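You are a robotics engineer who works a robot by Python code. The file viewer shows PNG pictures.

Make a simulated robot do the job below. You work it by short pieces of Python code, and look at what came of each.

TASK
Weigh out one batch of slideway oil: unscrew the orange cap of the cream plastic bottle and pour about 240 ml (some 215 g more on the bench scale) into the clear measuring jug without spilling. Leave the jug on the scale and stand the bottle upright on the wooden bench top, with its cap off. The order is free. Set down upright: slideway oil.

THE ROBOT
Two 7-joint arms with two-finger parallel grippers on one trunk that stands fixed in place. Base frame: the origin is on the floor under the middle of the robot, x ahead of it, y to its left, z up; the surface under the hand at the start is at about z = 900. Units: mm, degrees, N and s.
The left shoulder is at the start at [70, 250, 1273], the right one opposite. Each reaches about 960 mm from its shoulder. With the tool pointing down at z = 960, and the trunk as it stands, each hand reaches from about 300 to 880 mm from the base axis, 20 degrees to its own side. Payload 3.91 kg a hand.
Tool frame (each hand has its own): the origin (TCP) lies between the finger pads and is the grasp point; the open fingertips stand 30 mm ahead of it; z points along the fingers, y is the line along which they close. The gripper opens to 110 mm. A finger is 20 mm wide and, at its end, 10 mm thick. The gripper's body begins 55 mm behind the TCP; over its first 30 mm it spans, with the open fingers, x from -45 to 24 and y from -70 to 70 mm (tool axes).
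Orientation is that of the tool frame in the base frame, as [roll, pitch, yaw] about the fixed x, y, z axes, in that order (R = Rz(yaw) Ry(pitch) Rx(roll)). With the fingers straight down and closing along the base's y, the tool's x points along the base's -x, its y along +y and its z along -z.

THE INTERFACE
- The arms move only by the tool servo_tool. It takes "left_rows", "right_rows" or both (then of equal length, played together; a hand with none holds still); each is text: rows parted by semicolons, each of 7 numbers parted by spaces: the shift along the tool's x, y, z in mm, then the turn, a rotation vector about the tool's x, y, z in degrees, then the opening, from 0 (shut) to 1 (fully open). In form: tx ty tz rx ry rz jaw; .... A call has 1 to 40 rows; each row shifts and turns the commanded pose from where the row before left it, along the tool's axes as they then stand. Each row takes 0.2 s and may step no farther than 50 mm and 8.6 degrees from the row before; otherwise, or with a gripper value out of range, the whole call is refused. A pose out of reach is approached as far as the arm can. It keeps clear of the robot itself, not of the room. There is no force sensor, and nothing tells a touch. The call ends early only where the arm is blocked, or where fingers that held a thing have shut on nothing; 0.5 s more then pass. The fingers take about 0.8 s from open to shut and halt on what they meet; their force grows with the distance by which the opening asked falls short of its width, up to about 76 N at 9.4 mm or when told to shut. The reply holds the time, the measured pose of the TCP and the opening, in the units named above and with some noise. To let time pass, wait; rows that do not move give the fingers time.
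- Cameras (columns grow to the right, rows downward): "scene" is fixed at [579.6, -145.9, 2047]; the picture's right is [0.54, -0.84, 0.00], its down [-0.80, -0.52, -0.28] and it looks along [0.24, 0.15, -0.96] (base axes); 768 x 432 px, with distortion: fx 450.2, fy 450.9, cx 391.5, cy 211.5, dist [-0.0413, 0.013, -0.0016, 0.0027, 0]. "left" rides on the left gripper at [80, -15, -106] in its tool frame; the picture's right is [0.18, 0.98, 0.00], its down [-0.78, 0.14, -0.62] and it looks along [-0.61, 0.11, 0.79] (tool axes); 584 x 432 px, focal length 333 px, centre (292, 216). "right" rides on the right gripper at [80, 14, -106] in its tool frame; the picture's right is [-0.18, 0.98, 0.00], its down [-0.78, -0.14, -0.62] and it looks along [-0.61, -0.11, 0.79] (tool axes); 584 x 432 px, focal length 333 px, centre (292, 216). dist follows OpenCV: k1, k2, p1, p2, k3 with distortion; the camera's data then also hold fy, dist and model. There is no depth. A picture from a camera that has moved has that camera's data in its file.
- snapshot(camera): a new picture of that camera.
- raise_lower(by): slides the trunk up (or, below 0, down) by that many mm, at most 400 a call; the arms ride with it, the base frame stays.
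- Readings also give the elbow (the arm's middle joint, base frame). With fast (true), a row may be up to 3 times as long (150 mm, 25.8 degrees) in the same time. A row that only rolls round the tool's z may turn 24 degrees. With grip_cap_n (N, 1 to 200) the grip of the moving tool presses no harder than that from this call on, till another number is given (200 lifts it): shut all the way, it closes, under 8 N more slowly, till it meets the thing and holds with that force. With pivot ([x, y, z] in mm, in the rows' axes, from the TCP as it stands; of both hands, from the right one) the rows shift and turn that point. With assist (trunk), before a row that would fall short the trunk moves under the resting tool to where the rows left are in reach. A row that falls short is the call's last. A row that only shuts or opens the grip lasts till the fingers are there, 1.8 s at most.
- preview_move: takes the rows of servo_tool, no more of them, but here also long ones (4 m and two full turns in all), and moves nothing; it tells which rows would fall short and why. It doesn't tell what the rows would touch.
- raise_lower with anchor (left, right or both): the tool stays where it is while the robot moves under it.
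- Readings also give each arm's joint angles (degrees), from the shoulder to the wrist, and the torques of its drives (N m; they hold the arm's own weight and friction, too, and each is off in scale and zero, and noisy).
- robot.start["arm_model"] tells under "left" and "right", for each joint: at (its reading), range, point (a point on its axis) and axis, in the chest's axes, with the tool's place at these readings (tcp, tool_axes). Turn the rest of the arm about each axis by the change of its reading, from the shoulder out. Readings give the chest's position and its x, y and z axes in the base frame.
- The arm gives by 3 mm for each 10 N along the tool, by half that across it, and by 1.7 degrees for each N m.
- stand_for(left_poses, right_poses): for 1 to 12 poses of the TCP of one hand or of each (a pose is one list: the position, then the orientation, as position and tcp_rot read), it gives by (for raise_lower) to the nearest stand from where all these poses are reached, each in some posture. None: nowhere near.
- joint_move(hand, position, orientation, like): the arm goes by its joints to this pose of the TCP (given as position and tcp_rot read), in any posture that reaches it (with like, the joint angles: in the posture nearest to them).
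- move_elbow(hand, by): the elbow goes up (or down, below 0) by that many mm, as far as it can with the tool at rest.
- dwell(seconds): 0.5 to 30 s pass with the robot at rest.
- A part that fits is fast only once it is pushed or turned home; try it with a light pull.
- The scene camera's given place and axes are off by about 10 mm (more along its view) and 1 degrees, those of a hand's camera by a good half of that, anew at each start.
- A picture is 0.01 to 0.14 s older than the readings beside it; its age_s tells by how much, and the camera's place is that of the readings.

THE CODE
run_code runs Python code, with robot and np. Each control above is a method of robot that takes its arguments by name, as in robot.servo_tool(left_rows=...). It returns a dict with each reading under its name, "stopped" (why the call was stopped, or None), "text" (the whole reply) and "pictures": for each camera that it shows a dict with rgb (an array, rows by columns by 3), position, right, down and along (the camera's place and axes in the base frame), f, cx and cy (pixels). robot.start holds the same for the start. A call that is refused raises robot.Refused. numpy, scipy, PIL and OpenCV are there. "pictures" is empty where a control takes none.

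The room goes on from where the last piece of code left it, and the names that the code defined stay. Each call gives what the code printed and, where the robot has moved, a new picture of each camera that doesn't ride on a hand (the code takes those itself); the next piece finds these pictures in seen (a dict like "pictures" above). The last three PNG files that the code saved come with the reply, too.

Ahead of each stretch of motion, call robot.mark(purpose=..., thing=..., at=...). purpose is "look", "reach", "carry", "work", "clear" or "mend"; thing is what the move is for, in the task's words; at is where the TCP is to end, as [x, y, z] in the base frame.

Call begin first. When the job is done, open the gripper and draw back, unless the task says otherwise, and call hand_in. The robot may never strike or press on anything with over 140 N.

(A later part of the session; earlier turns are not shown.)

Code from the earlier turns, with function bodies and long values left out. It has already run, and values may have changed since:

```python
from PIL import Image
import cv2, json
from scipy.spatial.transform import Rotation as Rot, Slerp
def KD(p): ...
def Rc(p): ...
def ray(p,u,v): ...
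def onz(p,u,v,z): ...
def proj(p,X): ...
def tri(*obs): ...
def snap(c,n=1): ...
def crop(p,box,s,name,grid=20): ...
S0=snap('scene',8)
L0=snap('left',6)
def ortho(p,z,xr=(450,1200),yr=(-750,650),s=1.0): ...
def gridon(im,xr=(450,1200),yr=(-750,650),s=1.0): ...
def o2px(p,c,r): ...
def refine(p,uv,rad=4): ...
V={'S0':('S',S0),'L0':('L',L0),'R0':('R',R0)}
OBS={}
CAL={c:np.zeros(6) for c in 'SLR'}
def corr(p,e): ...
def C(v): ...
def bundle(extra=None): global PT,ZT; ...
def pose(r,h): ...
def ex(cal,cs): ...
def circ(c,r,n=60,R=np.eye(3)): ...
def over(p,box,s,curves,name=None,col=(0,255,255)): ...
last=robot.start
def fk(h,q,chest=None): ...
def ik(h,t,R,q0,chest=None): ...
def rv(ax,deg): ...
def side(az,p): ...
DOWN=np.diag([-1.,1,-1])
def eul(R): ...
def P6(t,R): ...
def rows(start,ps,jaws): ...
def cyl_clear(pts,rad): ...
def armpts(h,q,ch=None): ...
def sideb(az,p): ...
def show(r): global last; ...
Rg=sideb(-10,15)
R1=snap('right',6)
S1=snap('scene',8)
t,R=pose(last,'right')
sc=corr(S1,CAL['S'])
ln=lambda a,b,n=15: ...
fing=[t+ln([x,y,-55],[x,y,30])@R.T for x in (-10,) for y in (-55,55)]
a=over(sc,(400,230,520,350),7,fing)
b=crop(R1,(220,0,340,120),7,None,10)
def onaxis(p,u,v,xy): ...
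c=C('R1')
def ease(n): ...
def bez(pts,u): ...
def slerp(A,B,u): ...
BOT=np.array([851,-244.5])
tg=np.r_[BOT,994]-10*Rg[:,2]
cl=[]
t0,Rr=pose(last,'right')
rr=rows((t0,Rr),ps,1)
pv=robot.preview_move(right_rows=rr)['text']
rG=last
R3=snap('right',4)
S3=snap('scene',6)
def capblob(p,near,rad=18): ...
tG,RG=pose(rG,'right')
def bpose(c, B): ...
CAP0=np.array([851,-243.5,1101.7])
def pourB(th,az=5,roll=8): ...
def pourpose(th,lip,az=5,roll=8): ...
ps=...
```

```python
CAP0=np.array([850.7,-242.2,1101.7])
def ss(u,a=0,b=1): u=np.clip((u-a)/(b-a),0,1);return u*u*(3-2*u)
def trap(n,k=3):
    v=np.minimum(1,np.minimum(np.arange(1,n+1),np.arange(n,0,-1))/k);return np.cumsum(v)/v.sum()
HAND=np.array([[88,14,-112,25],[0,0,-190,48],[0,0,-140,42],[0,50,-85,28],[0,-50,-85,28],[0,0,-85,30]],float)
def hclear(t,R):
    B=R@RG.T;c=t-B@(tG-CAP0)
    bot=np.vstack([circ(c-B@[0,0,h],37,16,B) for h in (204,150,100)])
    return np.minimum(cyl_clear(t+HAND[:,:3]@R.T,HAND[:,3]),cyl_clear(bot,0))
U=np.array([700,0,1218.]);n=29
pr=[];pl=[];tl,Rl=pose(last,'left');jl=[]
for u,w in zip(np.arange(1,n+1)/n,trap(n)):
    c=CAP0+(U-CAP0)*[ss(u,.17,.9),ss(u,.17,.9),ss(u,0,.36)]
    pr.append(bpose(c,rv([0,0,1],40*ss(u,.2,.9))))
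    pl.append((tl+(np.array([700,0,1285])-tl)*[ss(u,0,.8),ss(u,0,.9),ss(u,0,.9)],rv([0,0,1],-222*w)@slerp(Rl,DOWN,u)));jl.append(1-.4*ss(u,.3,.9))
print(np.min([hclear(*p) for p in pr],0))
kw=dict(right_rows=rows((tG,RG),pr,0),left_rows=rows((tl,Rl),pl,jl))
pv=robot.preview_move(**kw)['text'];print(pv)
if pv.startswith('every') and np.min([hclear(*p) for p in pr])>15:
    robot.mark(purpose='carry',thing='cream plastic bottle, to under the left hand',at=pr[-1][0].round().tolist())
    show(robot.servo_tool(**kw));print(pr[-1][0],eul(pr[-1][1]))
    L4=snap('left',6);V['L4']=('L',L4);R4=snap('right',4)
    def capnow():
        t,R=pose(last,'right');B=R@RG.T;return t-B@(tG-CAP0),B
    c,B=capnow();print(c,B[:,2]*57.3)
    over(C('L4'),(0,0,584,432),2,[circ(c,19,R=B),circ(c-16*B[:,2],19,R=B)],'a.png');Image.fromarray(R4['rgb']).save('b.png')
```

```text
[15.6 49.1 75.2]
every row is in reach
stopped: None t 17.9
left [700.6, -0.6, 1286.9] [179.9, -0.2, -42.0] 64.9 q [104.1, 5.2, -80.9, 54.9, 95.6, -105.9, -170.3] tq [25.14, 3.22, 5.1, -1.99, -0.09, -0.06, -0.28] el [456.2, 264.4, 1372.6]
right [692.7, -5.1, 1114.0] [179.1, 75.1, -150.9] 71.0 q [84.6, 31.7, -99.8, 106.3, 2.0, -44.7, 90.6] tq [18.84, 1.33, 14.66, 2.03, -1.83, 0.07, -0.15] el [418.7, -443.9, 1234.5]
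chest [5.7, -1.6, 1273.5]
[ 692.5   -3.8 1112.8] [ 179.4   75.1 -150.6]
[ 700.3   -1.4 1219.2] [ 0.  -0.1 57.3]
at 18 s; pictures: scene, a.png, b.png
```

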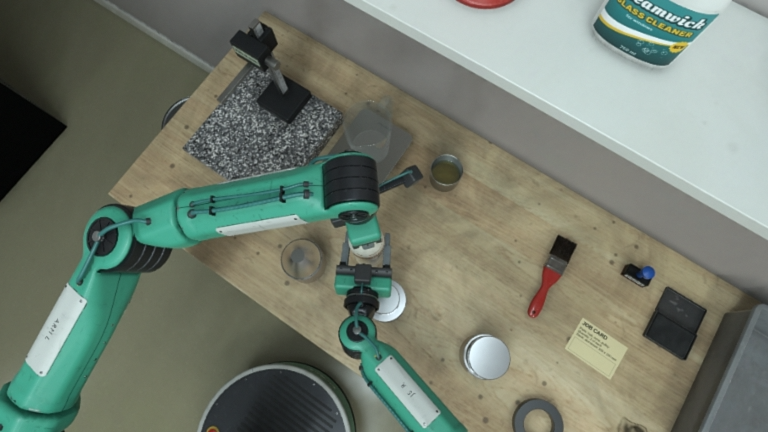

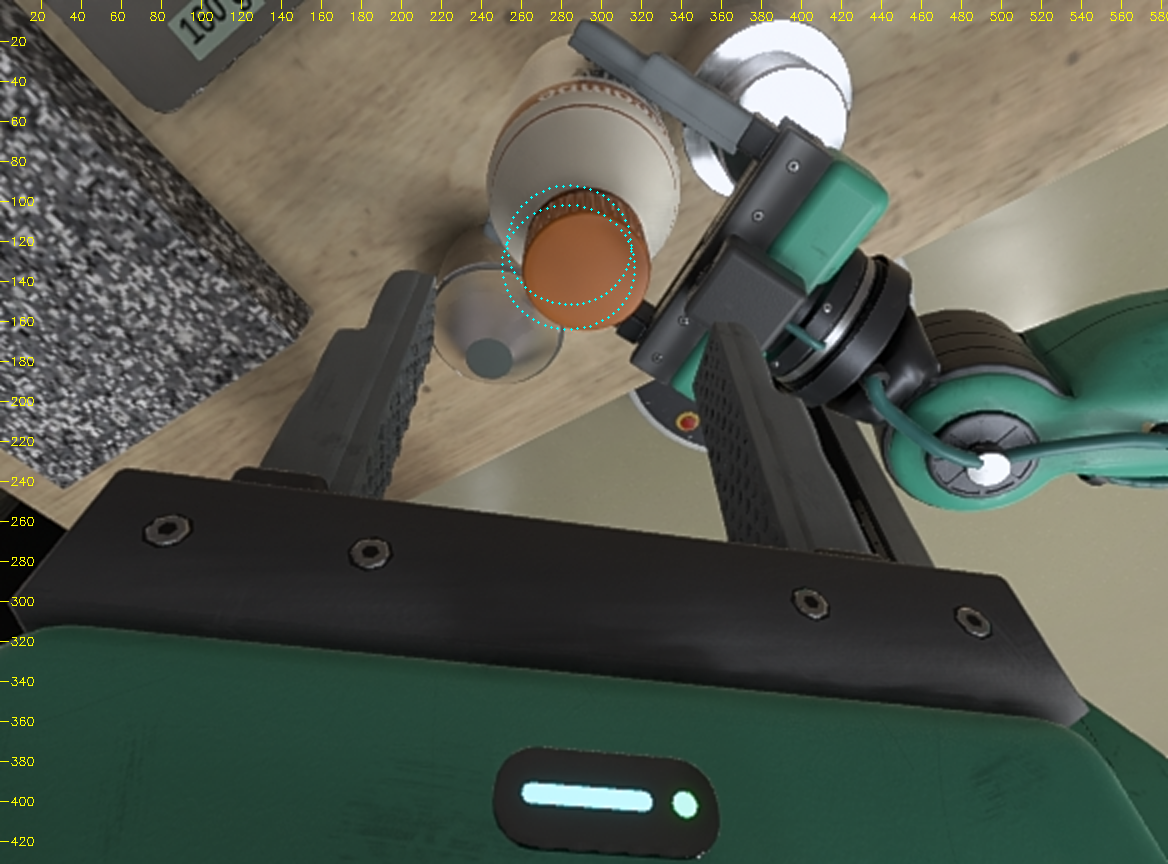

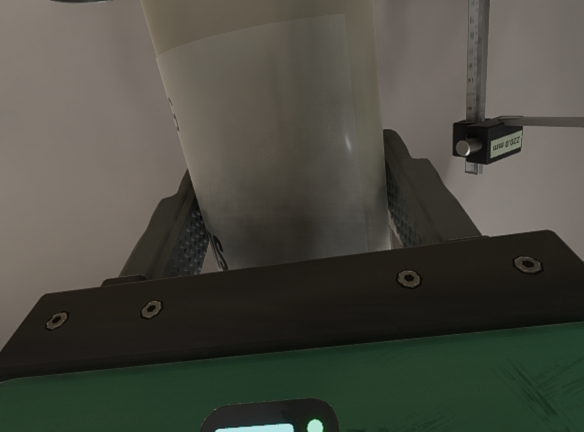

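```python
r4=last;S4=snap('scene',6)
def fingers(h,r=None):
    r=r or last;t,R=pose(r,h);o=r[h+'_opening']/2
    return [t+ln([x,y,-30],[x,y,30],7)@R.T for x in (-10,10) for y in (-o,o)]
cv=fingers('left')+fingers('right')+[np.array(list(PT.values()))]+[circ(c-B[:,2]*h,36.3,R=B) for h in (75,107,200)]
over(C('L4'),(180,0,440,220),5,cv,'a.png',(0,255,0))
xr,yr=(450,950),(-350,400)
Image.fromarray(np.hstack([gridon(ortho(C('L4'),ZT,xr,yr),xr,yr),gridon(ortho(C('L0'),ZT,xr,yr),xr,yr)])).save('b.png')
print(onz(C('L4'),293,135.5,1219))
print(np.abs(cv2.Canny(R3['rgb'],20,40)).shape)
Image.fromarray(np.dstack([cv2.cvtColor(R3['rgb'],7),cv2.cvtColor(R4['rgb'],7),cv2.cvtColor(R4['rgb'],7)])).resize((1168,864)).save('c.png')
```

```text
[ 697.2   -5.7 1219. ]
(432, 584)
at 18 s; pictures: a.png, b.png, c.png
```

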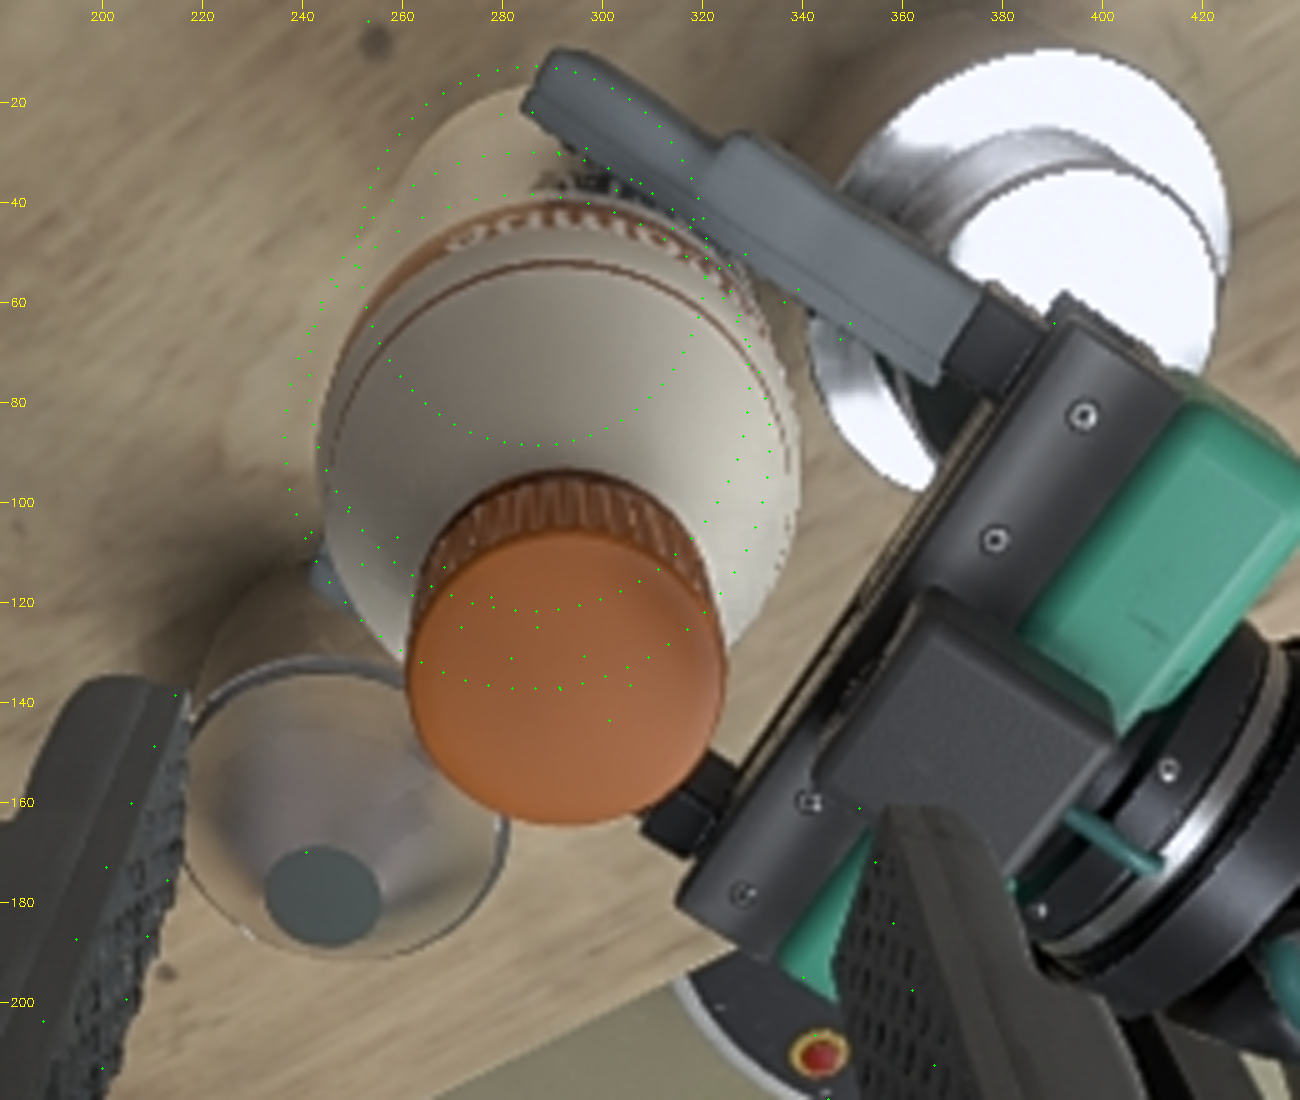

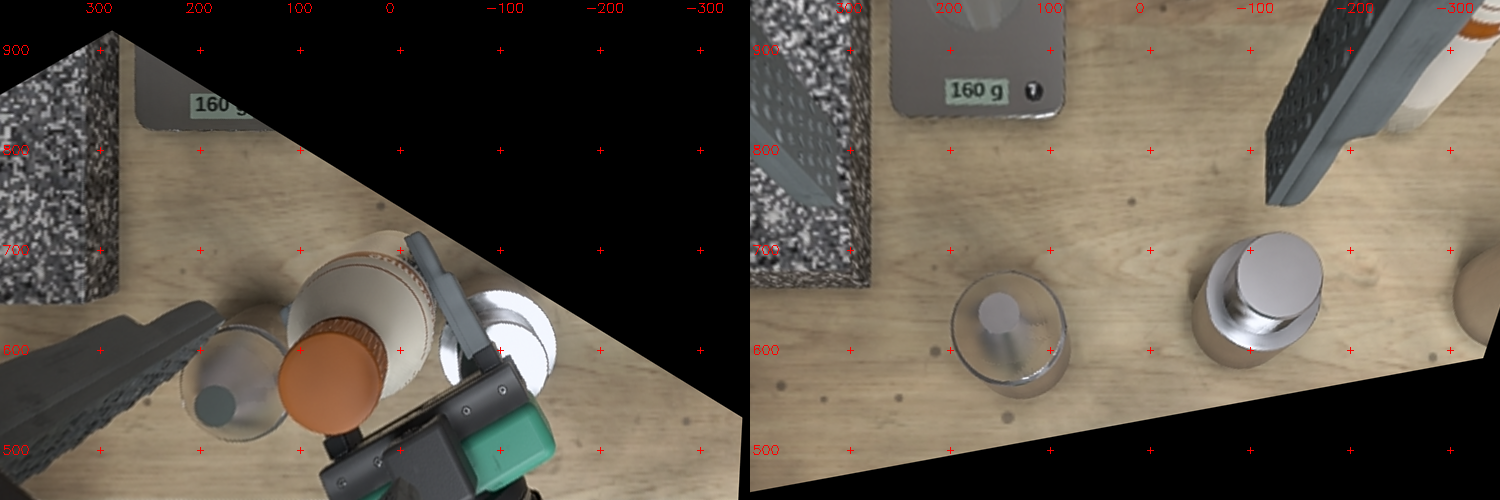

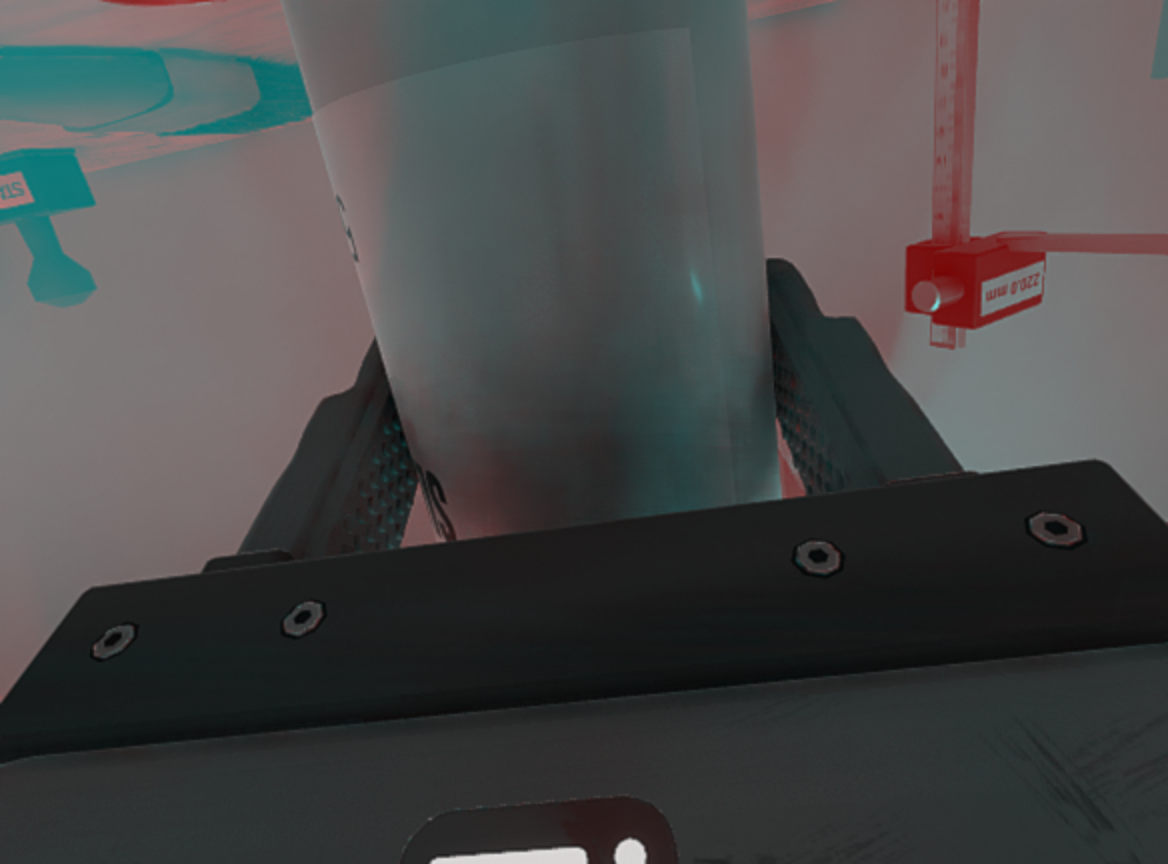

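```python
OBS['A']['L4']=refine(L4,(254.5,7.7),5)
OBS['K']={'L4':refine(L4,(212.7,194),3),'L0':refine(L0,proj(C('L0'),[599,215,ZT])[0],5)}
OBS['_cyl1']['L4']=np.array([244,178.7])
OBS['_disp']={'L4':proj(C('L4'),[950-118,400-191,ZT])[0],'L0':proj(C('L0'),[950-103.5,400-196,ZT])[0]}
def ex2(cal,cs):
    t,R=pose(r4,'left');o=r4['left_opening']/2
    return ex(cal,cs)+[((proj(corr(L4,cal['L']),t+np.array([[10,-o,30],[10,o,30]])@R.T)-[[217.5,136.5],[355,161]])/1.5).ravel()]
bundle(ex2)
capL=onz(C('L4'),292.9,135.3,1218);print(capL)
tl,Rl=pose(last,'left');tt=np.r_[capL[:2],1235.];Rt=rv([0,0,1],-222)@DOWN
robot.mark(purpose='reach',thing='orange cap',at=tt.round().tolist())
ps=[(tl+(tt-tl)*[ss(u,0,.6),ss(u,0,.6),u],slerp(Rl,Rt,u)) for u in ease(6)]
show(robot.servo_tool(left_rows=rows((tl,Rl),ps,np.linspace(.58,.5,6))));r5=last
L5=snap('left',6);V['L5']=('L',L5)
over(C('L5'),(190,100,410,280),6,fingers('left')+[circ(capL,19),circ(capL-[0,0,16],19)],'a.png',(0,255,0))
```

```text
S [-0.12, 9.65, 8.31, -1.18, -0.23, -0.51]
L [2.9, 3.7, -2.52, -0.31, 0.36, -0.02]
R [-0.53, 4.85, 5.58, 0.55, 0.25, -0.21]
ZT 899.3450742957727 2.3790925633809663 sd pt [0.8 0.7 2.4]
{('_cyl1', 'S0'): [-0.9, 0.5], ('K', 'L4'): [-0.1, -26.4]}
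[ 697.3   -5.1 1218. ]
stopped: None t 20.3
left [694.3, -4.1, 1236.7] [179.8, -0.1, -41.9] 55.0 q [100.3, 7.1, -82.5, 60.4, 94.6, -102.3, -167.4] tq [26.16, 3.29, 6.04, -1.59, 0.05, -0.15, -0.26] el [461.5, 278.9, 1348.9]
right [692.6, -4.9, 1114.0] [179.1, 75.1, -150.8] 71.0 q [84.6, 31.7, -99.8, 106.3, 2.0, -44.7, 90.6] tq [18.63, 0.75, 14.69, 1.9, -1.79, 0.04, -0.16] el [418.7, -443.9, 1234.5]
chest [5.6, -1.4, 1273.6]
at 20 s; pictures: scene, a.png
```

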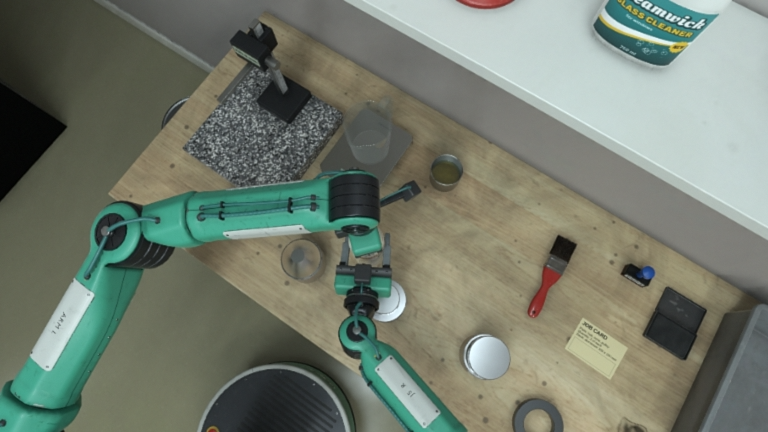

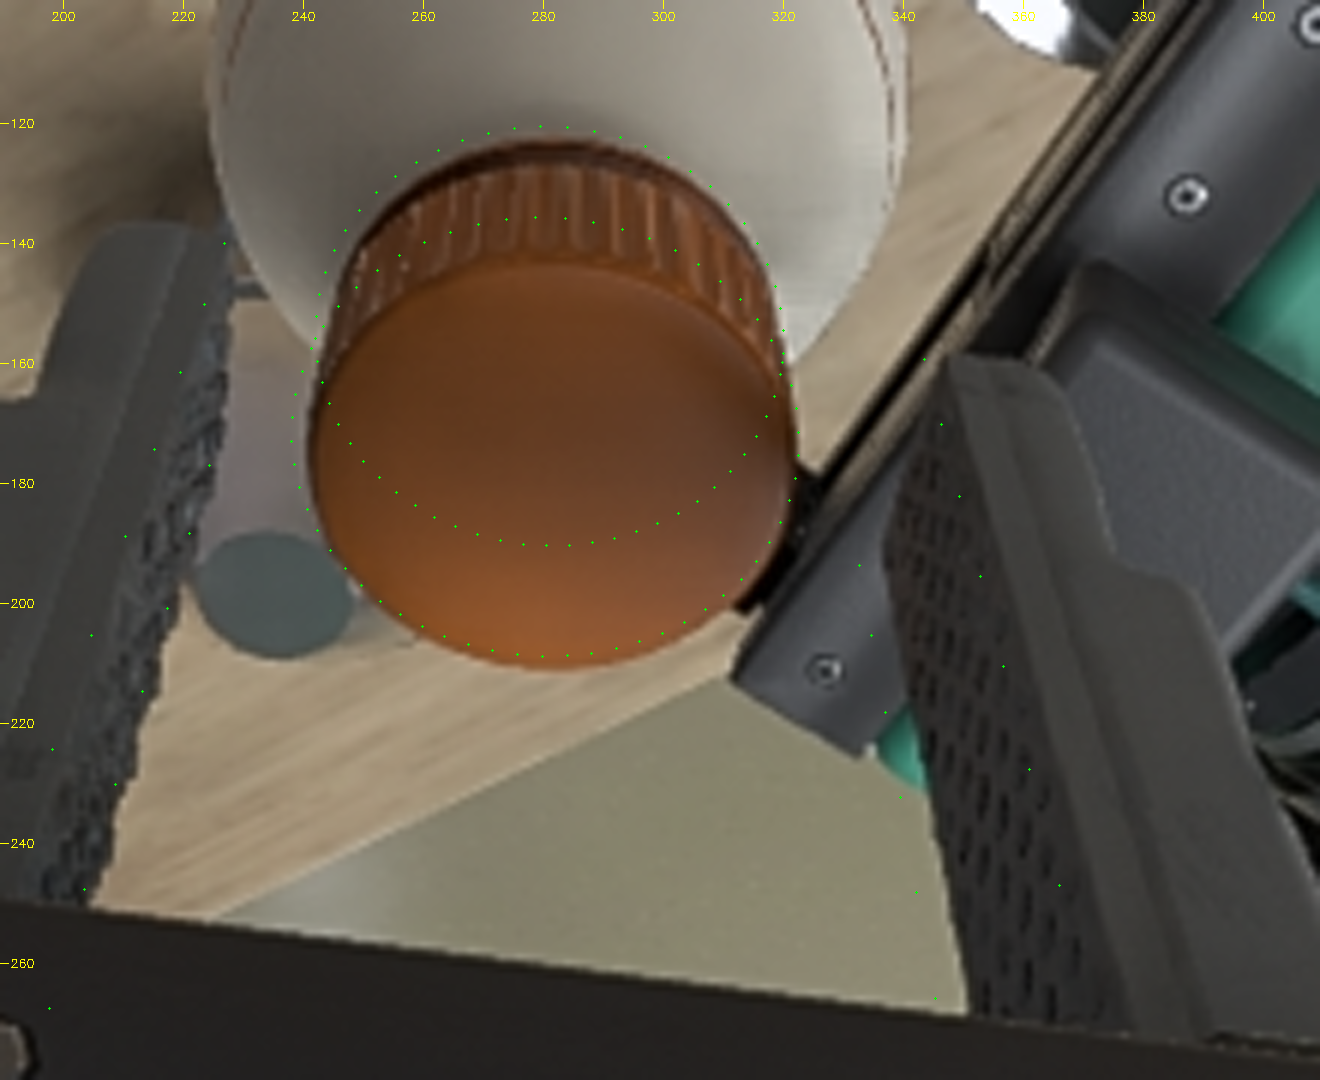

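```python
del OBS['K']
show(robot.servo_tool(left_rows='0 -1.7 2.5 0 0 0 0.45; 0 0 0 0 0 0 0',grip_cap_n=62));r6=last
L6=snap('left',3);R6=snap('right',3)
if 32<last['left_opening']<40:
    robot.mark(purpose='work',thing='unscrew the orange cap',at=last['left_position'])
    show(robot.servo_tool(left_rows='; '.join('0 0 0 0 0 %g 0'%-a for a in (4,7,10,12,12))))
L7=snap('left',3);R7=snap('right',3)
Image.fromarray(np.vstack([np.hstack([L6['rgb'],L7['rgb']]),np.hstack([R6['rgb'],R7['rgb']])])).save('a.png')
Image.fromarray(np.hstack([crop(p,(220,100,350,230),5,None) for p in (L6,L7)])).save('b.png')
```

```text
stopped: None t 21.5
left [695.6, -2.3, 1234.2] [179.8, 0.0, -42.0] 36.4 q [100.2, 7.2, -82.5, 60.4, 94.5, -102.4, -167.6] tq [25.36, 1.98, 5.55, -1.87, 0.14, 0.01, -0.28] el [463.8, 279.7, 1348.2]
right [692.1, -5.5, 1113.3] [179.2, 75.0, -150.9] 71.0 q [84.7, 31.6, -99.8, 106.3, 2.2, -44.8, 90.5] tq [18.92, 0.32, 15.21, 2.75, -2.21, 0.25, -0.27] el [417.9, -443.1, 1237.6]
chest [5.7, -1.2, 1273.6]
stopped: None t 23.1
left [695.6, -3.7, 1233.9] [179.7, 0.1, 3.1] 36.4 q [100.4, 7.2, -83.0, 60.3, 94.9, -101.9, -122.6] tq [24.8, 1.47, 5.48, -1.93, 0.05, 0.18, -0.2] el [460.8, 278.5, 1348.5]
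right [692.4, -5.6, 1112.9] [178.6, 74.8, -151.5] 71.0 q [84.7, 31.6, -99.8, 106.2, 2.5, -44.7, 90.5] tq [19.56, -0.76, 14.96, 2.98, -2.19, 0.55, -0.41] el [417.9, -443.1, 1237.6]
chest [6.6, -0.5, 1273.0]
at 23 s; pictures: scene, a.png, b.png
```

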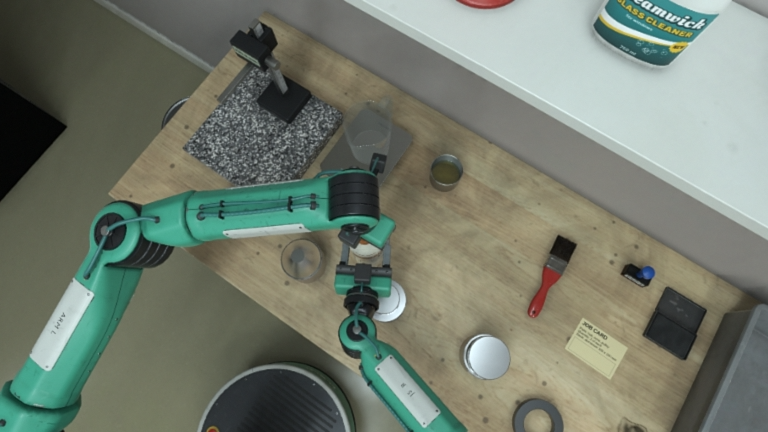

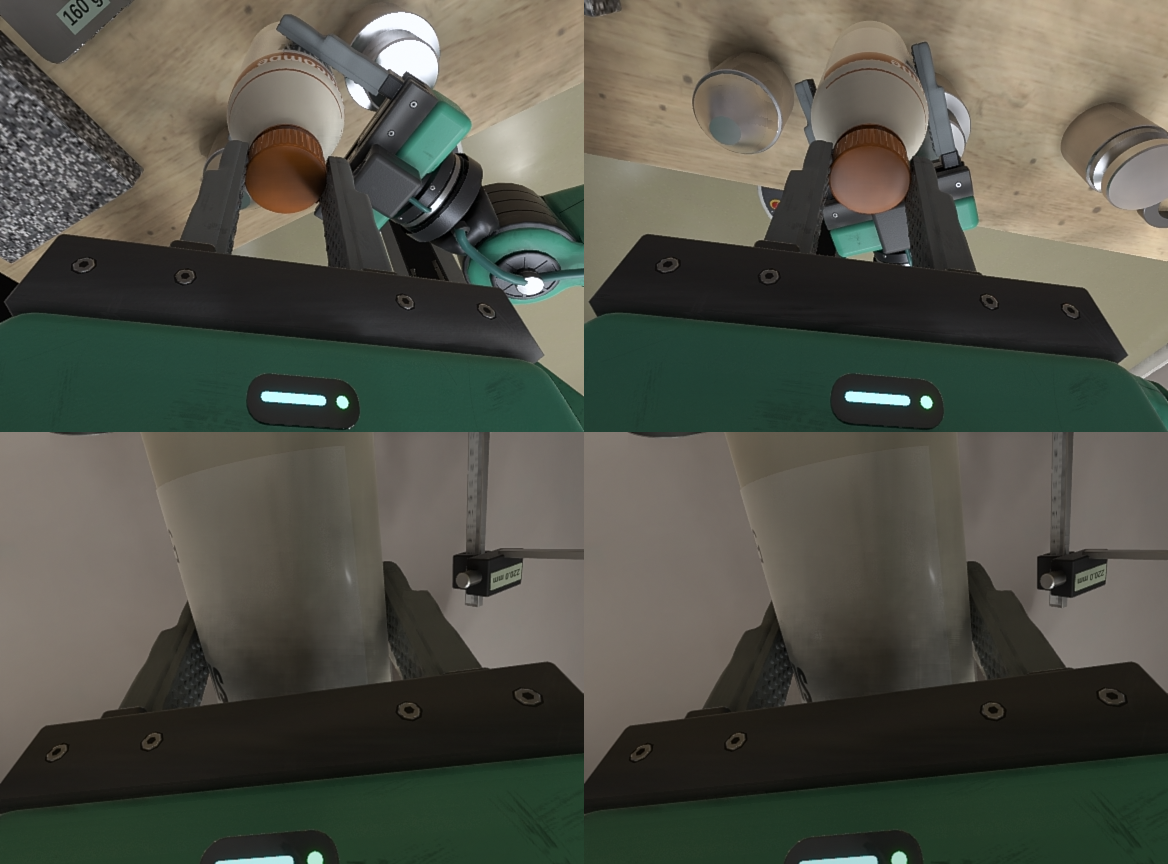

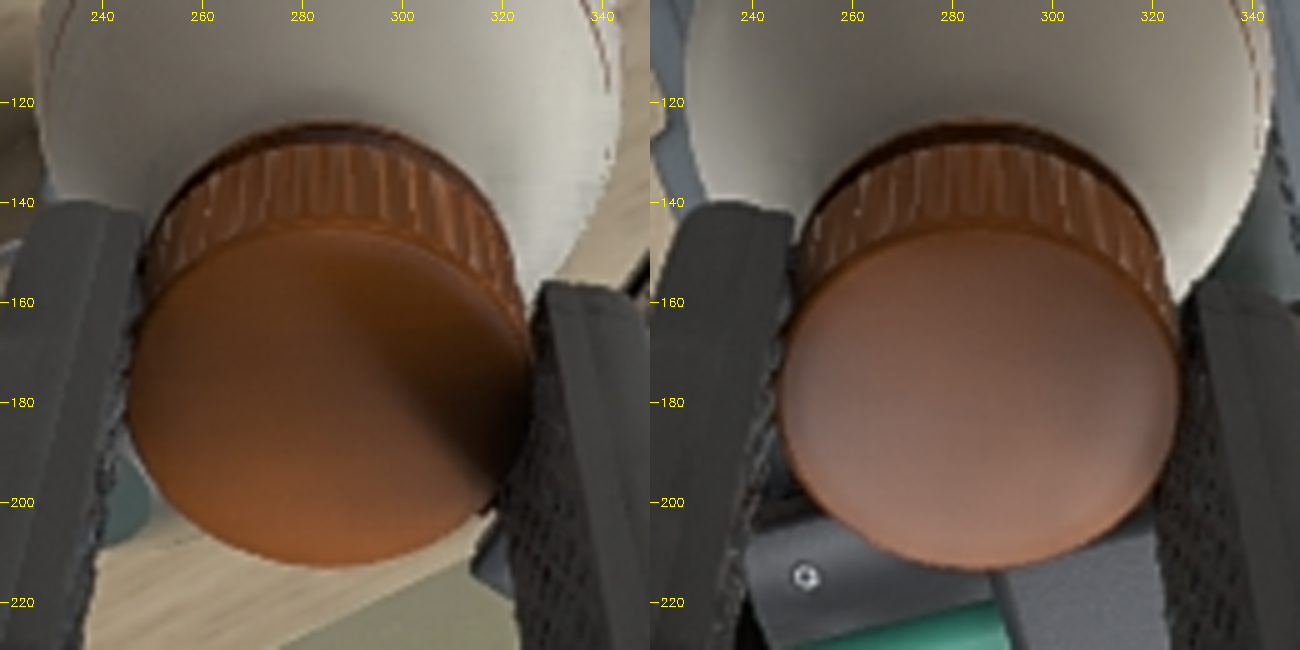

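```python
c,B=capnow();n=17;w=trap(n,3);dw=np.diff(np.r_[0,w])
pr=[bpose(c-[0,0,2.5*u],rv([0,0,1],-30*u)@B) for u in w]
kw=dict(left_rows='; '.join('0 0 0 0 0 %.2f 0'%(-290*a) for a in dw),right_rows=rows(pose(last,'right'),pr,0))
pv=robot.preview_move(**kw)['text'];print(pv)
if pv.startswith('every'):
    show(robot.servo_tool(**kw));print(pr[-1][0],capnow()[0]);r8=last
    L8=snap('left',3);R8=snap('right',5)
    Image.fromarray(np.hstack([L8['rgb'],R8['rgb']])).save('a.png')
    Image.fromarray(np.hstack([crop(p,(220,100,350,230),5,None) for p in (L6,L8)])).save('b.png')
```

```text
every row is in reach
stopped: None t 26.9
left [697.0, -1.8, 1234.6] [-179.8, 0.3, -66.6] 36.4 q [107.3, 7.2, -96.2, 60.4, 106.4, -95.1, 166.4] tq [24.78, 1.01, 5.83, -2.99, 0.47, 0.58, -0.18] el [449.0, 281.3, 1390.2]
right [691.1, -0.2, 1110.1] [177.9, 75.0, 177.7] 71.0 q [81.7, 19.2, -96.9, 103.0, 4.1, -83.3, 96.7] tq [19.6, -2.96, 14.81, 3.98, -3.03, 0.5, -0.43] el [448.4, -363.3, 1214.1]
chest [6.7, -0.8, 1272.3]
[ 691.6   -1.  1110.4] [ 699.7   -1.4 1215.3]
at 27 s; pictures: scene, a.png, b.png
```

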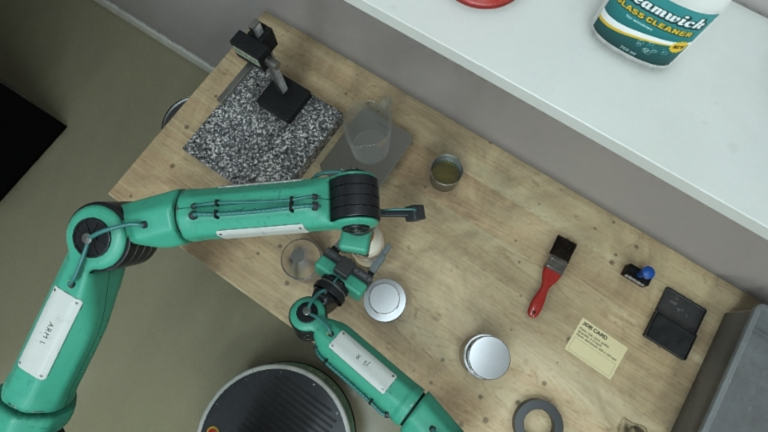

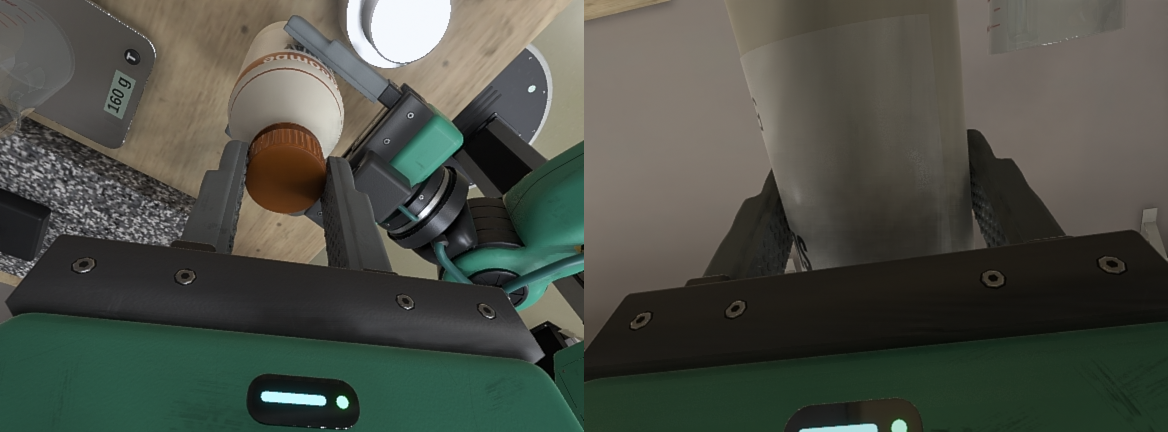

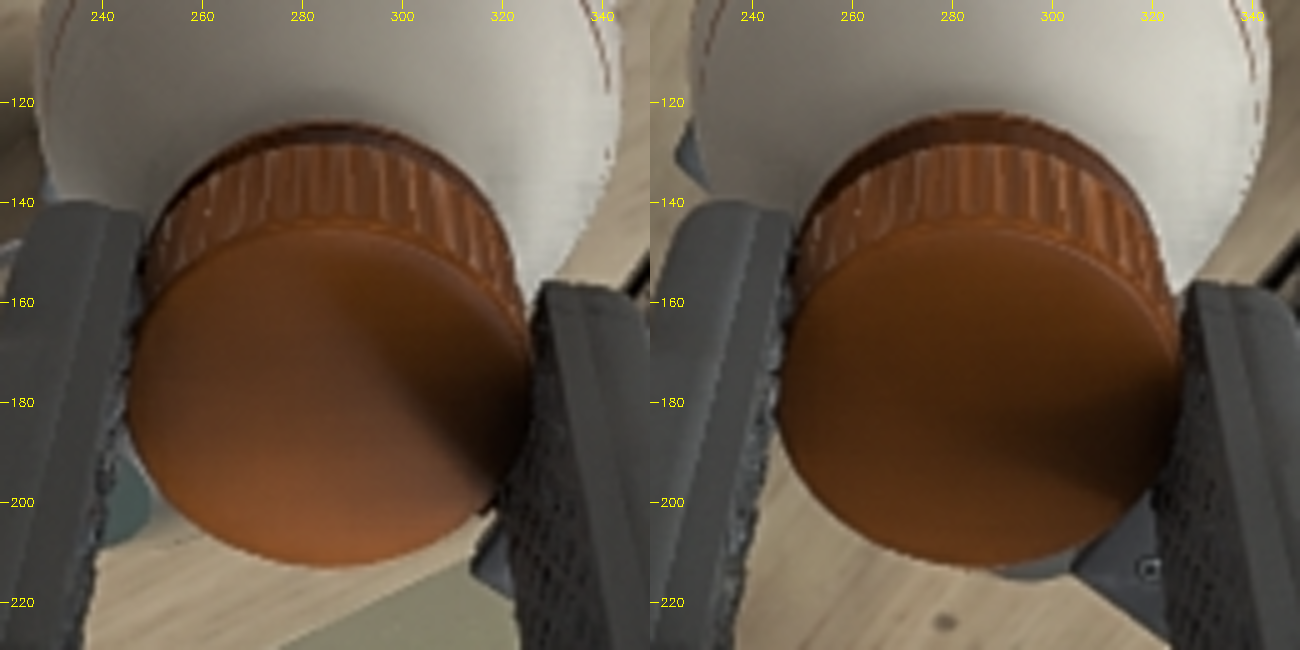

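```python
robot.mark(purpose='work',thing='lift the orange cap off',at=[697,-2,1241])
show(robot.servo_tool(left_rows='0 0 -2 0 0 0 0; 0 0 -2 0 0 0 0; 0 0 -2 0 0 0 0'))
L9=snap('left',3)
Image.fromarray(np.hstack([crop(p,(200,20,380,230),4,None) for p in (L8,L9)])).save('b.png')
crop(R8,(385,0,565,80),7,'a.png',10);crop(L8,(0,0,180,170),5,'c.png',10)
```

```text
stopped: None t 27.7
left [696.8, -2.2, 1237.3] [-179.8, 0.3, -66.6] 36.4 q [107.5, 7.0, -96.0, 59.9, 106.5, -95.5, 166.2] tq [26.11, 1.37, 6.72, -4.11, 0.27, 0.5, -0.24] el [450.4, 279.1, 1391.6]
right [692.1, -1.2, 1111.0] [178.2, 74.8, 178.0] 71.0 q [81.7, 19.2, -96.8, 102.9, 4.3, -83.3, 96.5] tq [18.6, -2.59, 13.26, 3.47, -2.48, 0.51, -0.4] el [448.4, -363.3, 1214.1]
chest [6.7, -0.9, 1272.3]
at 28 s; pictures: scene, b.png, a.png, c.png
```

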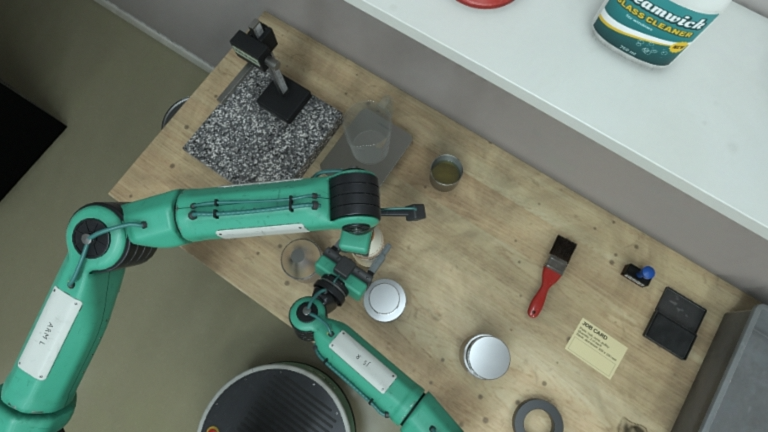

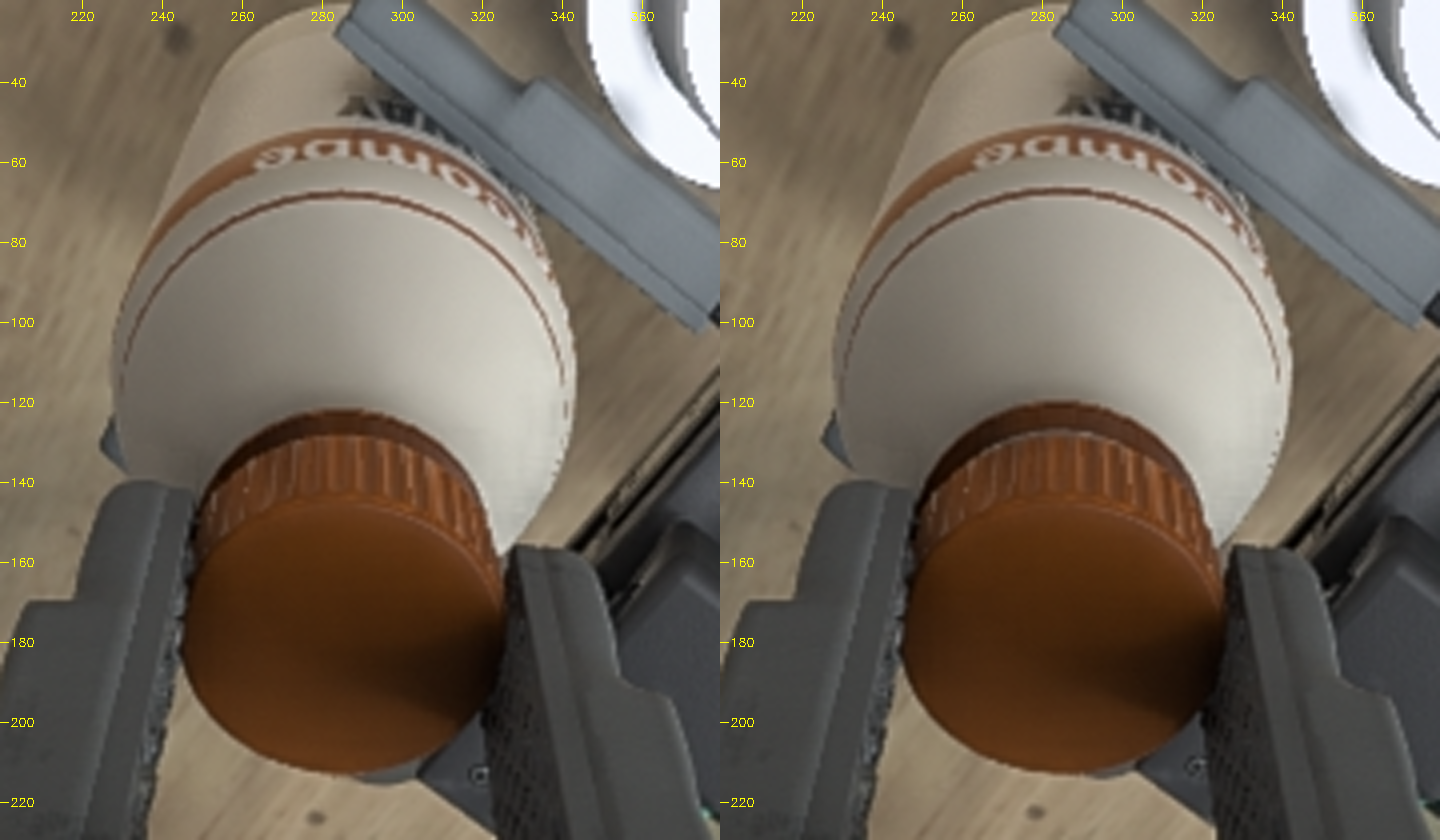

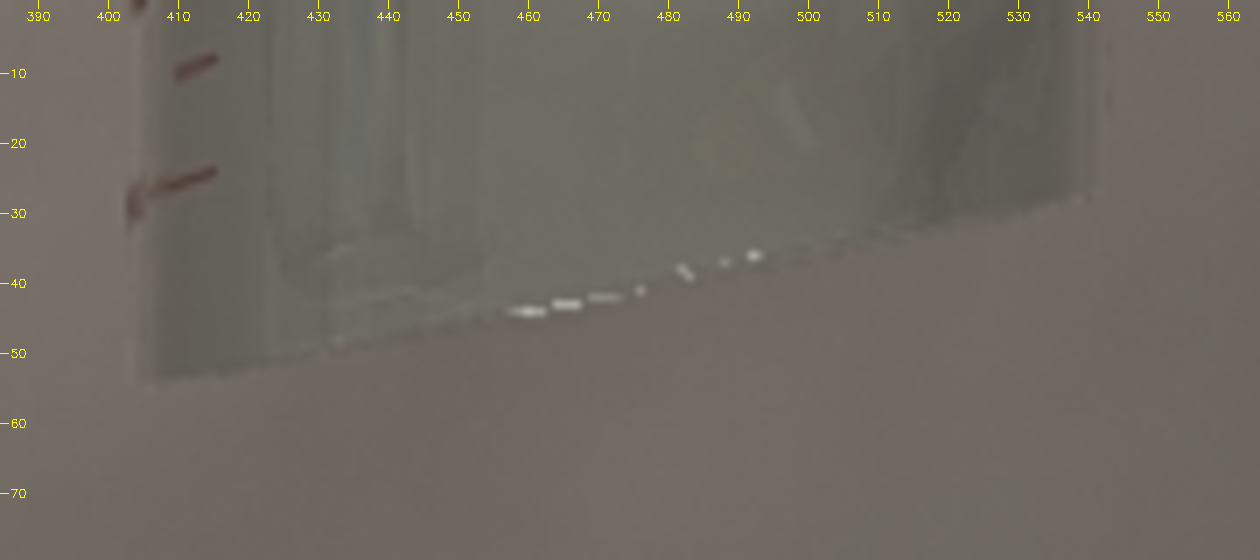

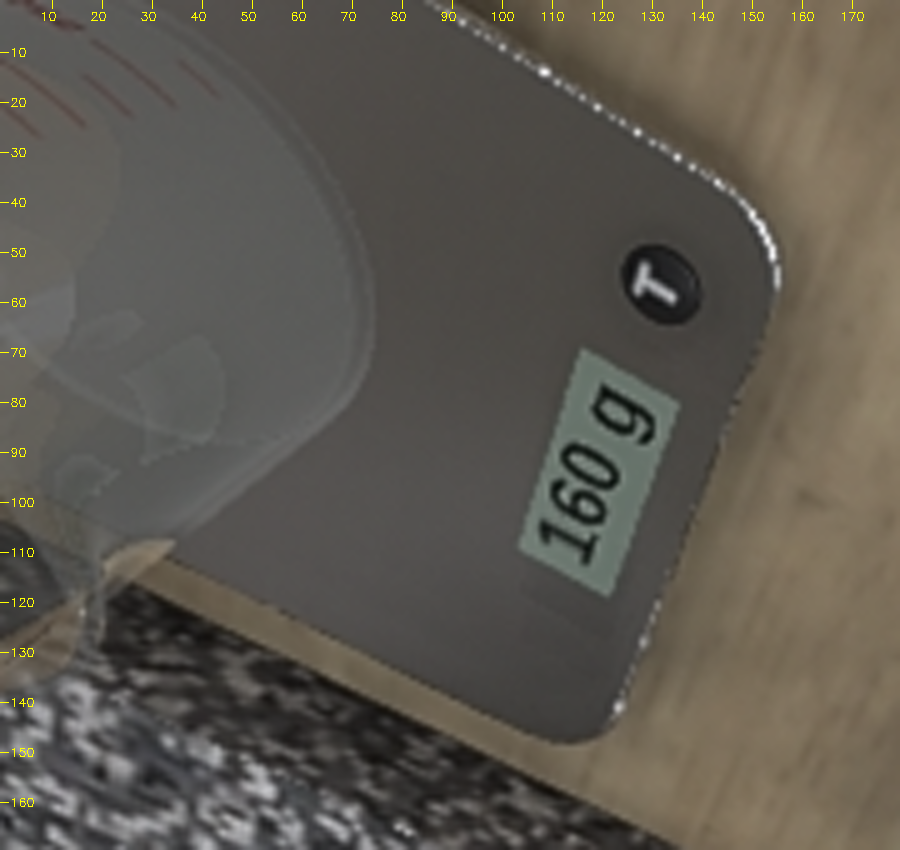

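```python
show(robot.servo_tool(left_rows='0 0 -2 0 0 0 0; 0 0 -3 0 0 0 0; 0 0 -3 0 0 0 0'))
L10=snap('left',3)
ims=[L9,L10]
if last['left_position'][2]-last['right_position'][2]>126.3+5:
    show(robot.servo_tool(left_rows='0 0 -4 0 0 0 0; 0 0 -8 0 0 0 0; 0 0 -10 0 0 0 0; 0 0 -6 0 0 0 0'))
    L11=snap('left',4);ims.append(L11)
Image.fromarray(np.hstack([crop(p,(200,20,380,230),3,None) for p in ims])).save('b.png')
```

```text
stopped: None t 28.7
left [696.5, -2.4, 1248.2] [-179.8, 0.1, -67.0] 36.4 q [108.0, 6.7, -95.4, 59.3, 106.7, -96.2, 165.7] tq [25.06, 3.34, 5.59, -4.25, -0.15, -0.14, -0.28] el [449.8, 273.2, 1392.0]
right [691.9, 1.0, 1110.9] [-179.5, 74.9, -179.6] 71.0 q [81.8, 19.0, -97.1, 102.9, 4.3, -83.4, 96.1] tq [19.08, 0.64, 13.8, 1.98, -2.35, -0.07, -0.16] el [446.5, -362.2, 1216.1]
chest [6.6, -0.8, 1272.3]
stopped: None t 29.8
left [696.8, -2.2, 1276.7] [-179.9, 0.1, -67.1] 36.4 q [109.7, 5.9, -94.1, 56.8, 107.2, -98.8, 164.5] tq [25.06, 3.55, 4.96, -4.17, -0.05, -0.17, -0.31] el [447.4, 270.2, 1405.6]
right [690.9, -1.0, 1110.0] [-179.8, 74.8, -179.9] 71.0 q [81.8, 19.1, -97.1, 102.9, 4.3, -83.3, 96.2] tq [19.03, 0.08, 13.82, 2.18, -2.44, -0.13, -0.16] el [446.5, -362.2, 1216.1]
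chest [6.6, -1.0, 1272.3]
at 30 s; pictures: scene, b.png
```

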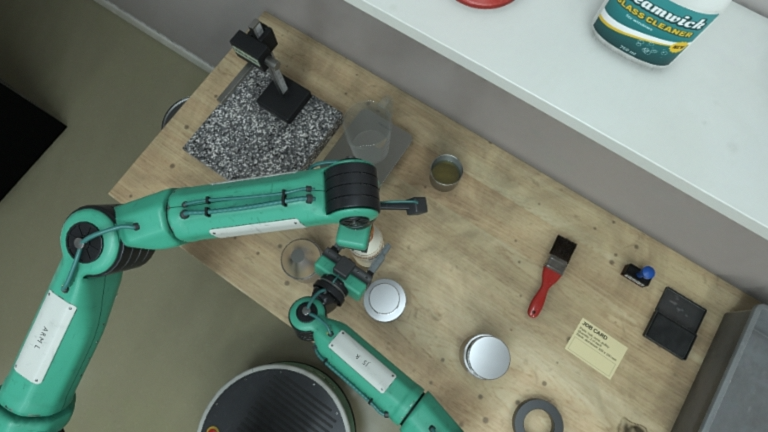

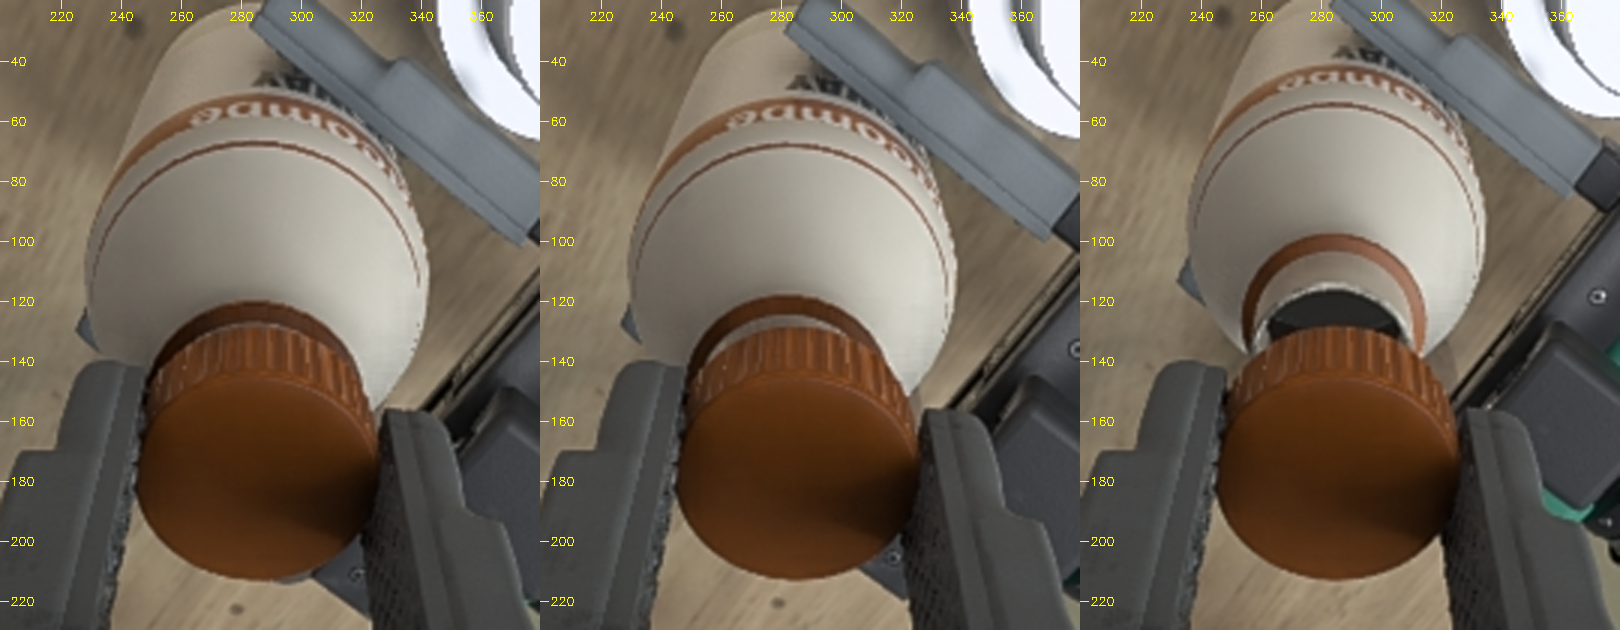

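```python
V['R8']=('R',R8);V['L8']=('L',L8)
tl,Rl=pose(last,'left');PC=np.array([730,192,1020.]);n=18
ps=[(bez([tl,[705,130,1290],[730,200,1270],[730,192,1150],PC],u),slerp(Rl,DOWN,w)) for u,w in zip(ease(n),trap(n,3))]
tr,Rr=pose(last,'right');c,B=capnow()
RP=np.vstack([np.c_[tr+HAND[:,:3]@Rr.T,HAND[:,3]],[np.r_[c-[0,0,h],r_] for h,r_ in [(20,20),(60,37),(100,37),(140,37),(180,40)]]])
LH=np.vstack([HAND*[1,-1,1,1],[0,20,20,14],[0,-20,20,14],[0,25,-30,18],[0,-25,-30,18]])
def lr(t,R,RP): 
    a=t+LH[:,:3]@R.T;return (np.linalg.norm(a[:,None]-RP[None,:,:3],axis=2)-LH[:,3:4]-RP[None,:,3]).min()
cl=np.array([lr(*p,RP) for p in ps]);print(cl)
rr=rows((tl,Rl),ps,0);pv=robot.preview_move(left_rows=rr)['text'];print(pv)
if pv.startswith('every') and cl.min()>20:
    robot.mark(purpose='carry',thing='orange cap, to the bench top',at=[730,192,931])
    show(robot.servo_tool(left_rows=rr))
    L12=snap('left',5);V['L12']=('L',L12);S12=snap('scene',8);R12=snap('right',4);r12=last
    over(C('L12'),(0,0,584,432),2,[np.array(list(PT.values())),circ([949,168,917],48)],'a.png',(255,0,0))
    c,B=capnow()
    over(corr(S12,CAL['S']),(320,200,420,300),8,[circ(c-2*B[:,2],16,R=B)]+fingers('right'),'b.png')
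```

```text
[ 30.9  33.4  40.9  55.2  73.4  90.3 105.7 115.1 120.  116.3 107.2 101.9  84.8  71.9  67.8  71.6  76.8  80. ]
every row is in reach
stopped: None t 34.5
left [729.0, 192.2, 1021.2] [180.0, -0.2, -180.0] 36.4 q [89.0, 27.4, -97.4, 68.5, 92.0, -82.2, 41.1] tq [26.04, 2.08, 6.38, -2.04, -0.06, -0.2, -0.22] el [433.2, 416.0, 1265.0]
right [690.9, 0.4, 1109.9] [-179.6, 74.9, -179.7] 71.0 q [81.8, 19.1, -97.0, 102.9, 4.3, -83.3, 96.1] tq [18.96, -0.25, 13.88, 2.25, -2.44, -0.2, -0.15] el [446.5, -362.2, 1216.1]
chest [6.7, 0.6, 1272.2]
at 35 s; pictures: scene, a.png, b.png
```

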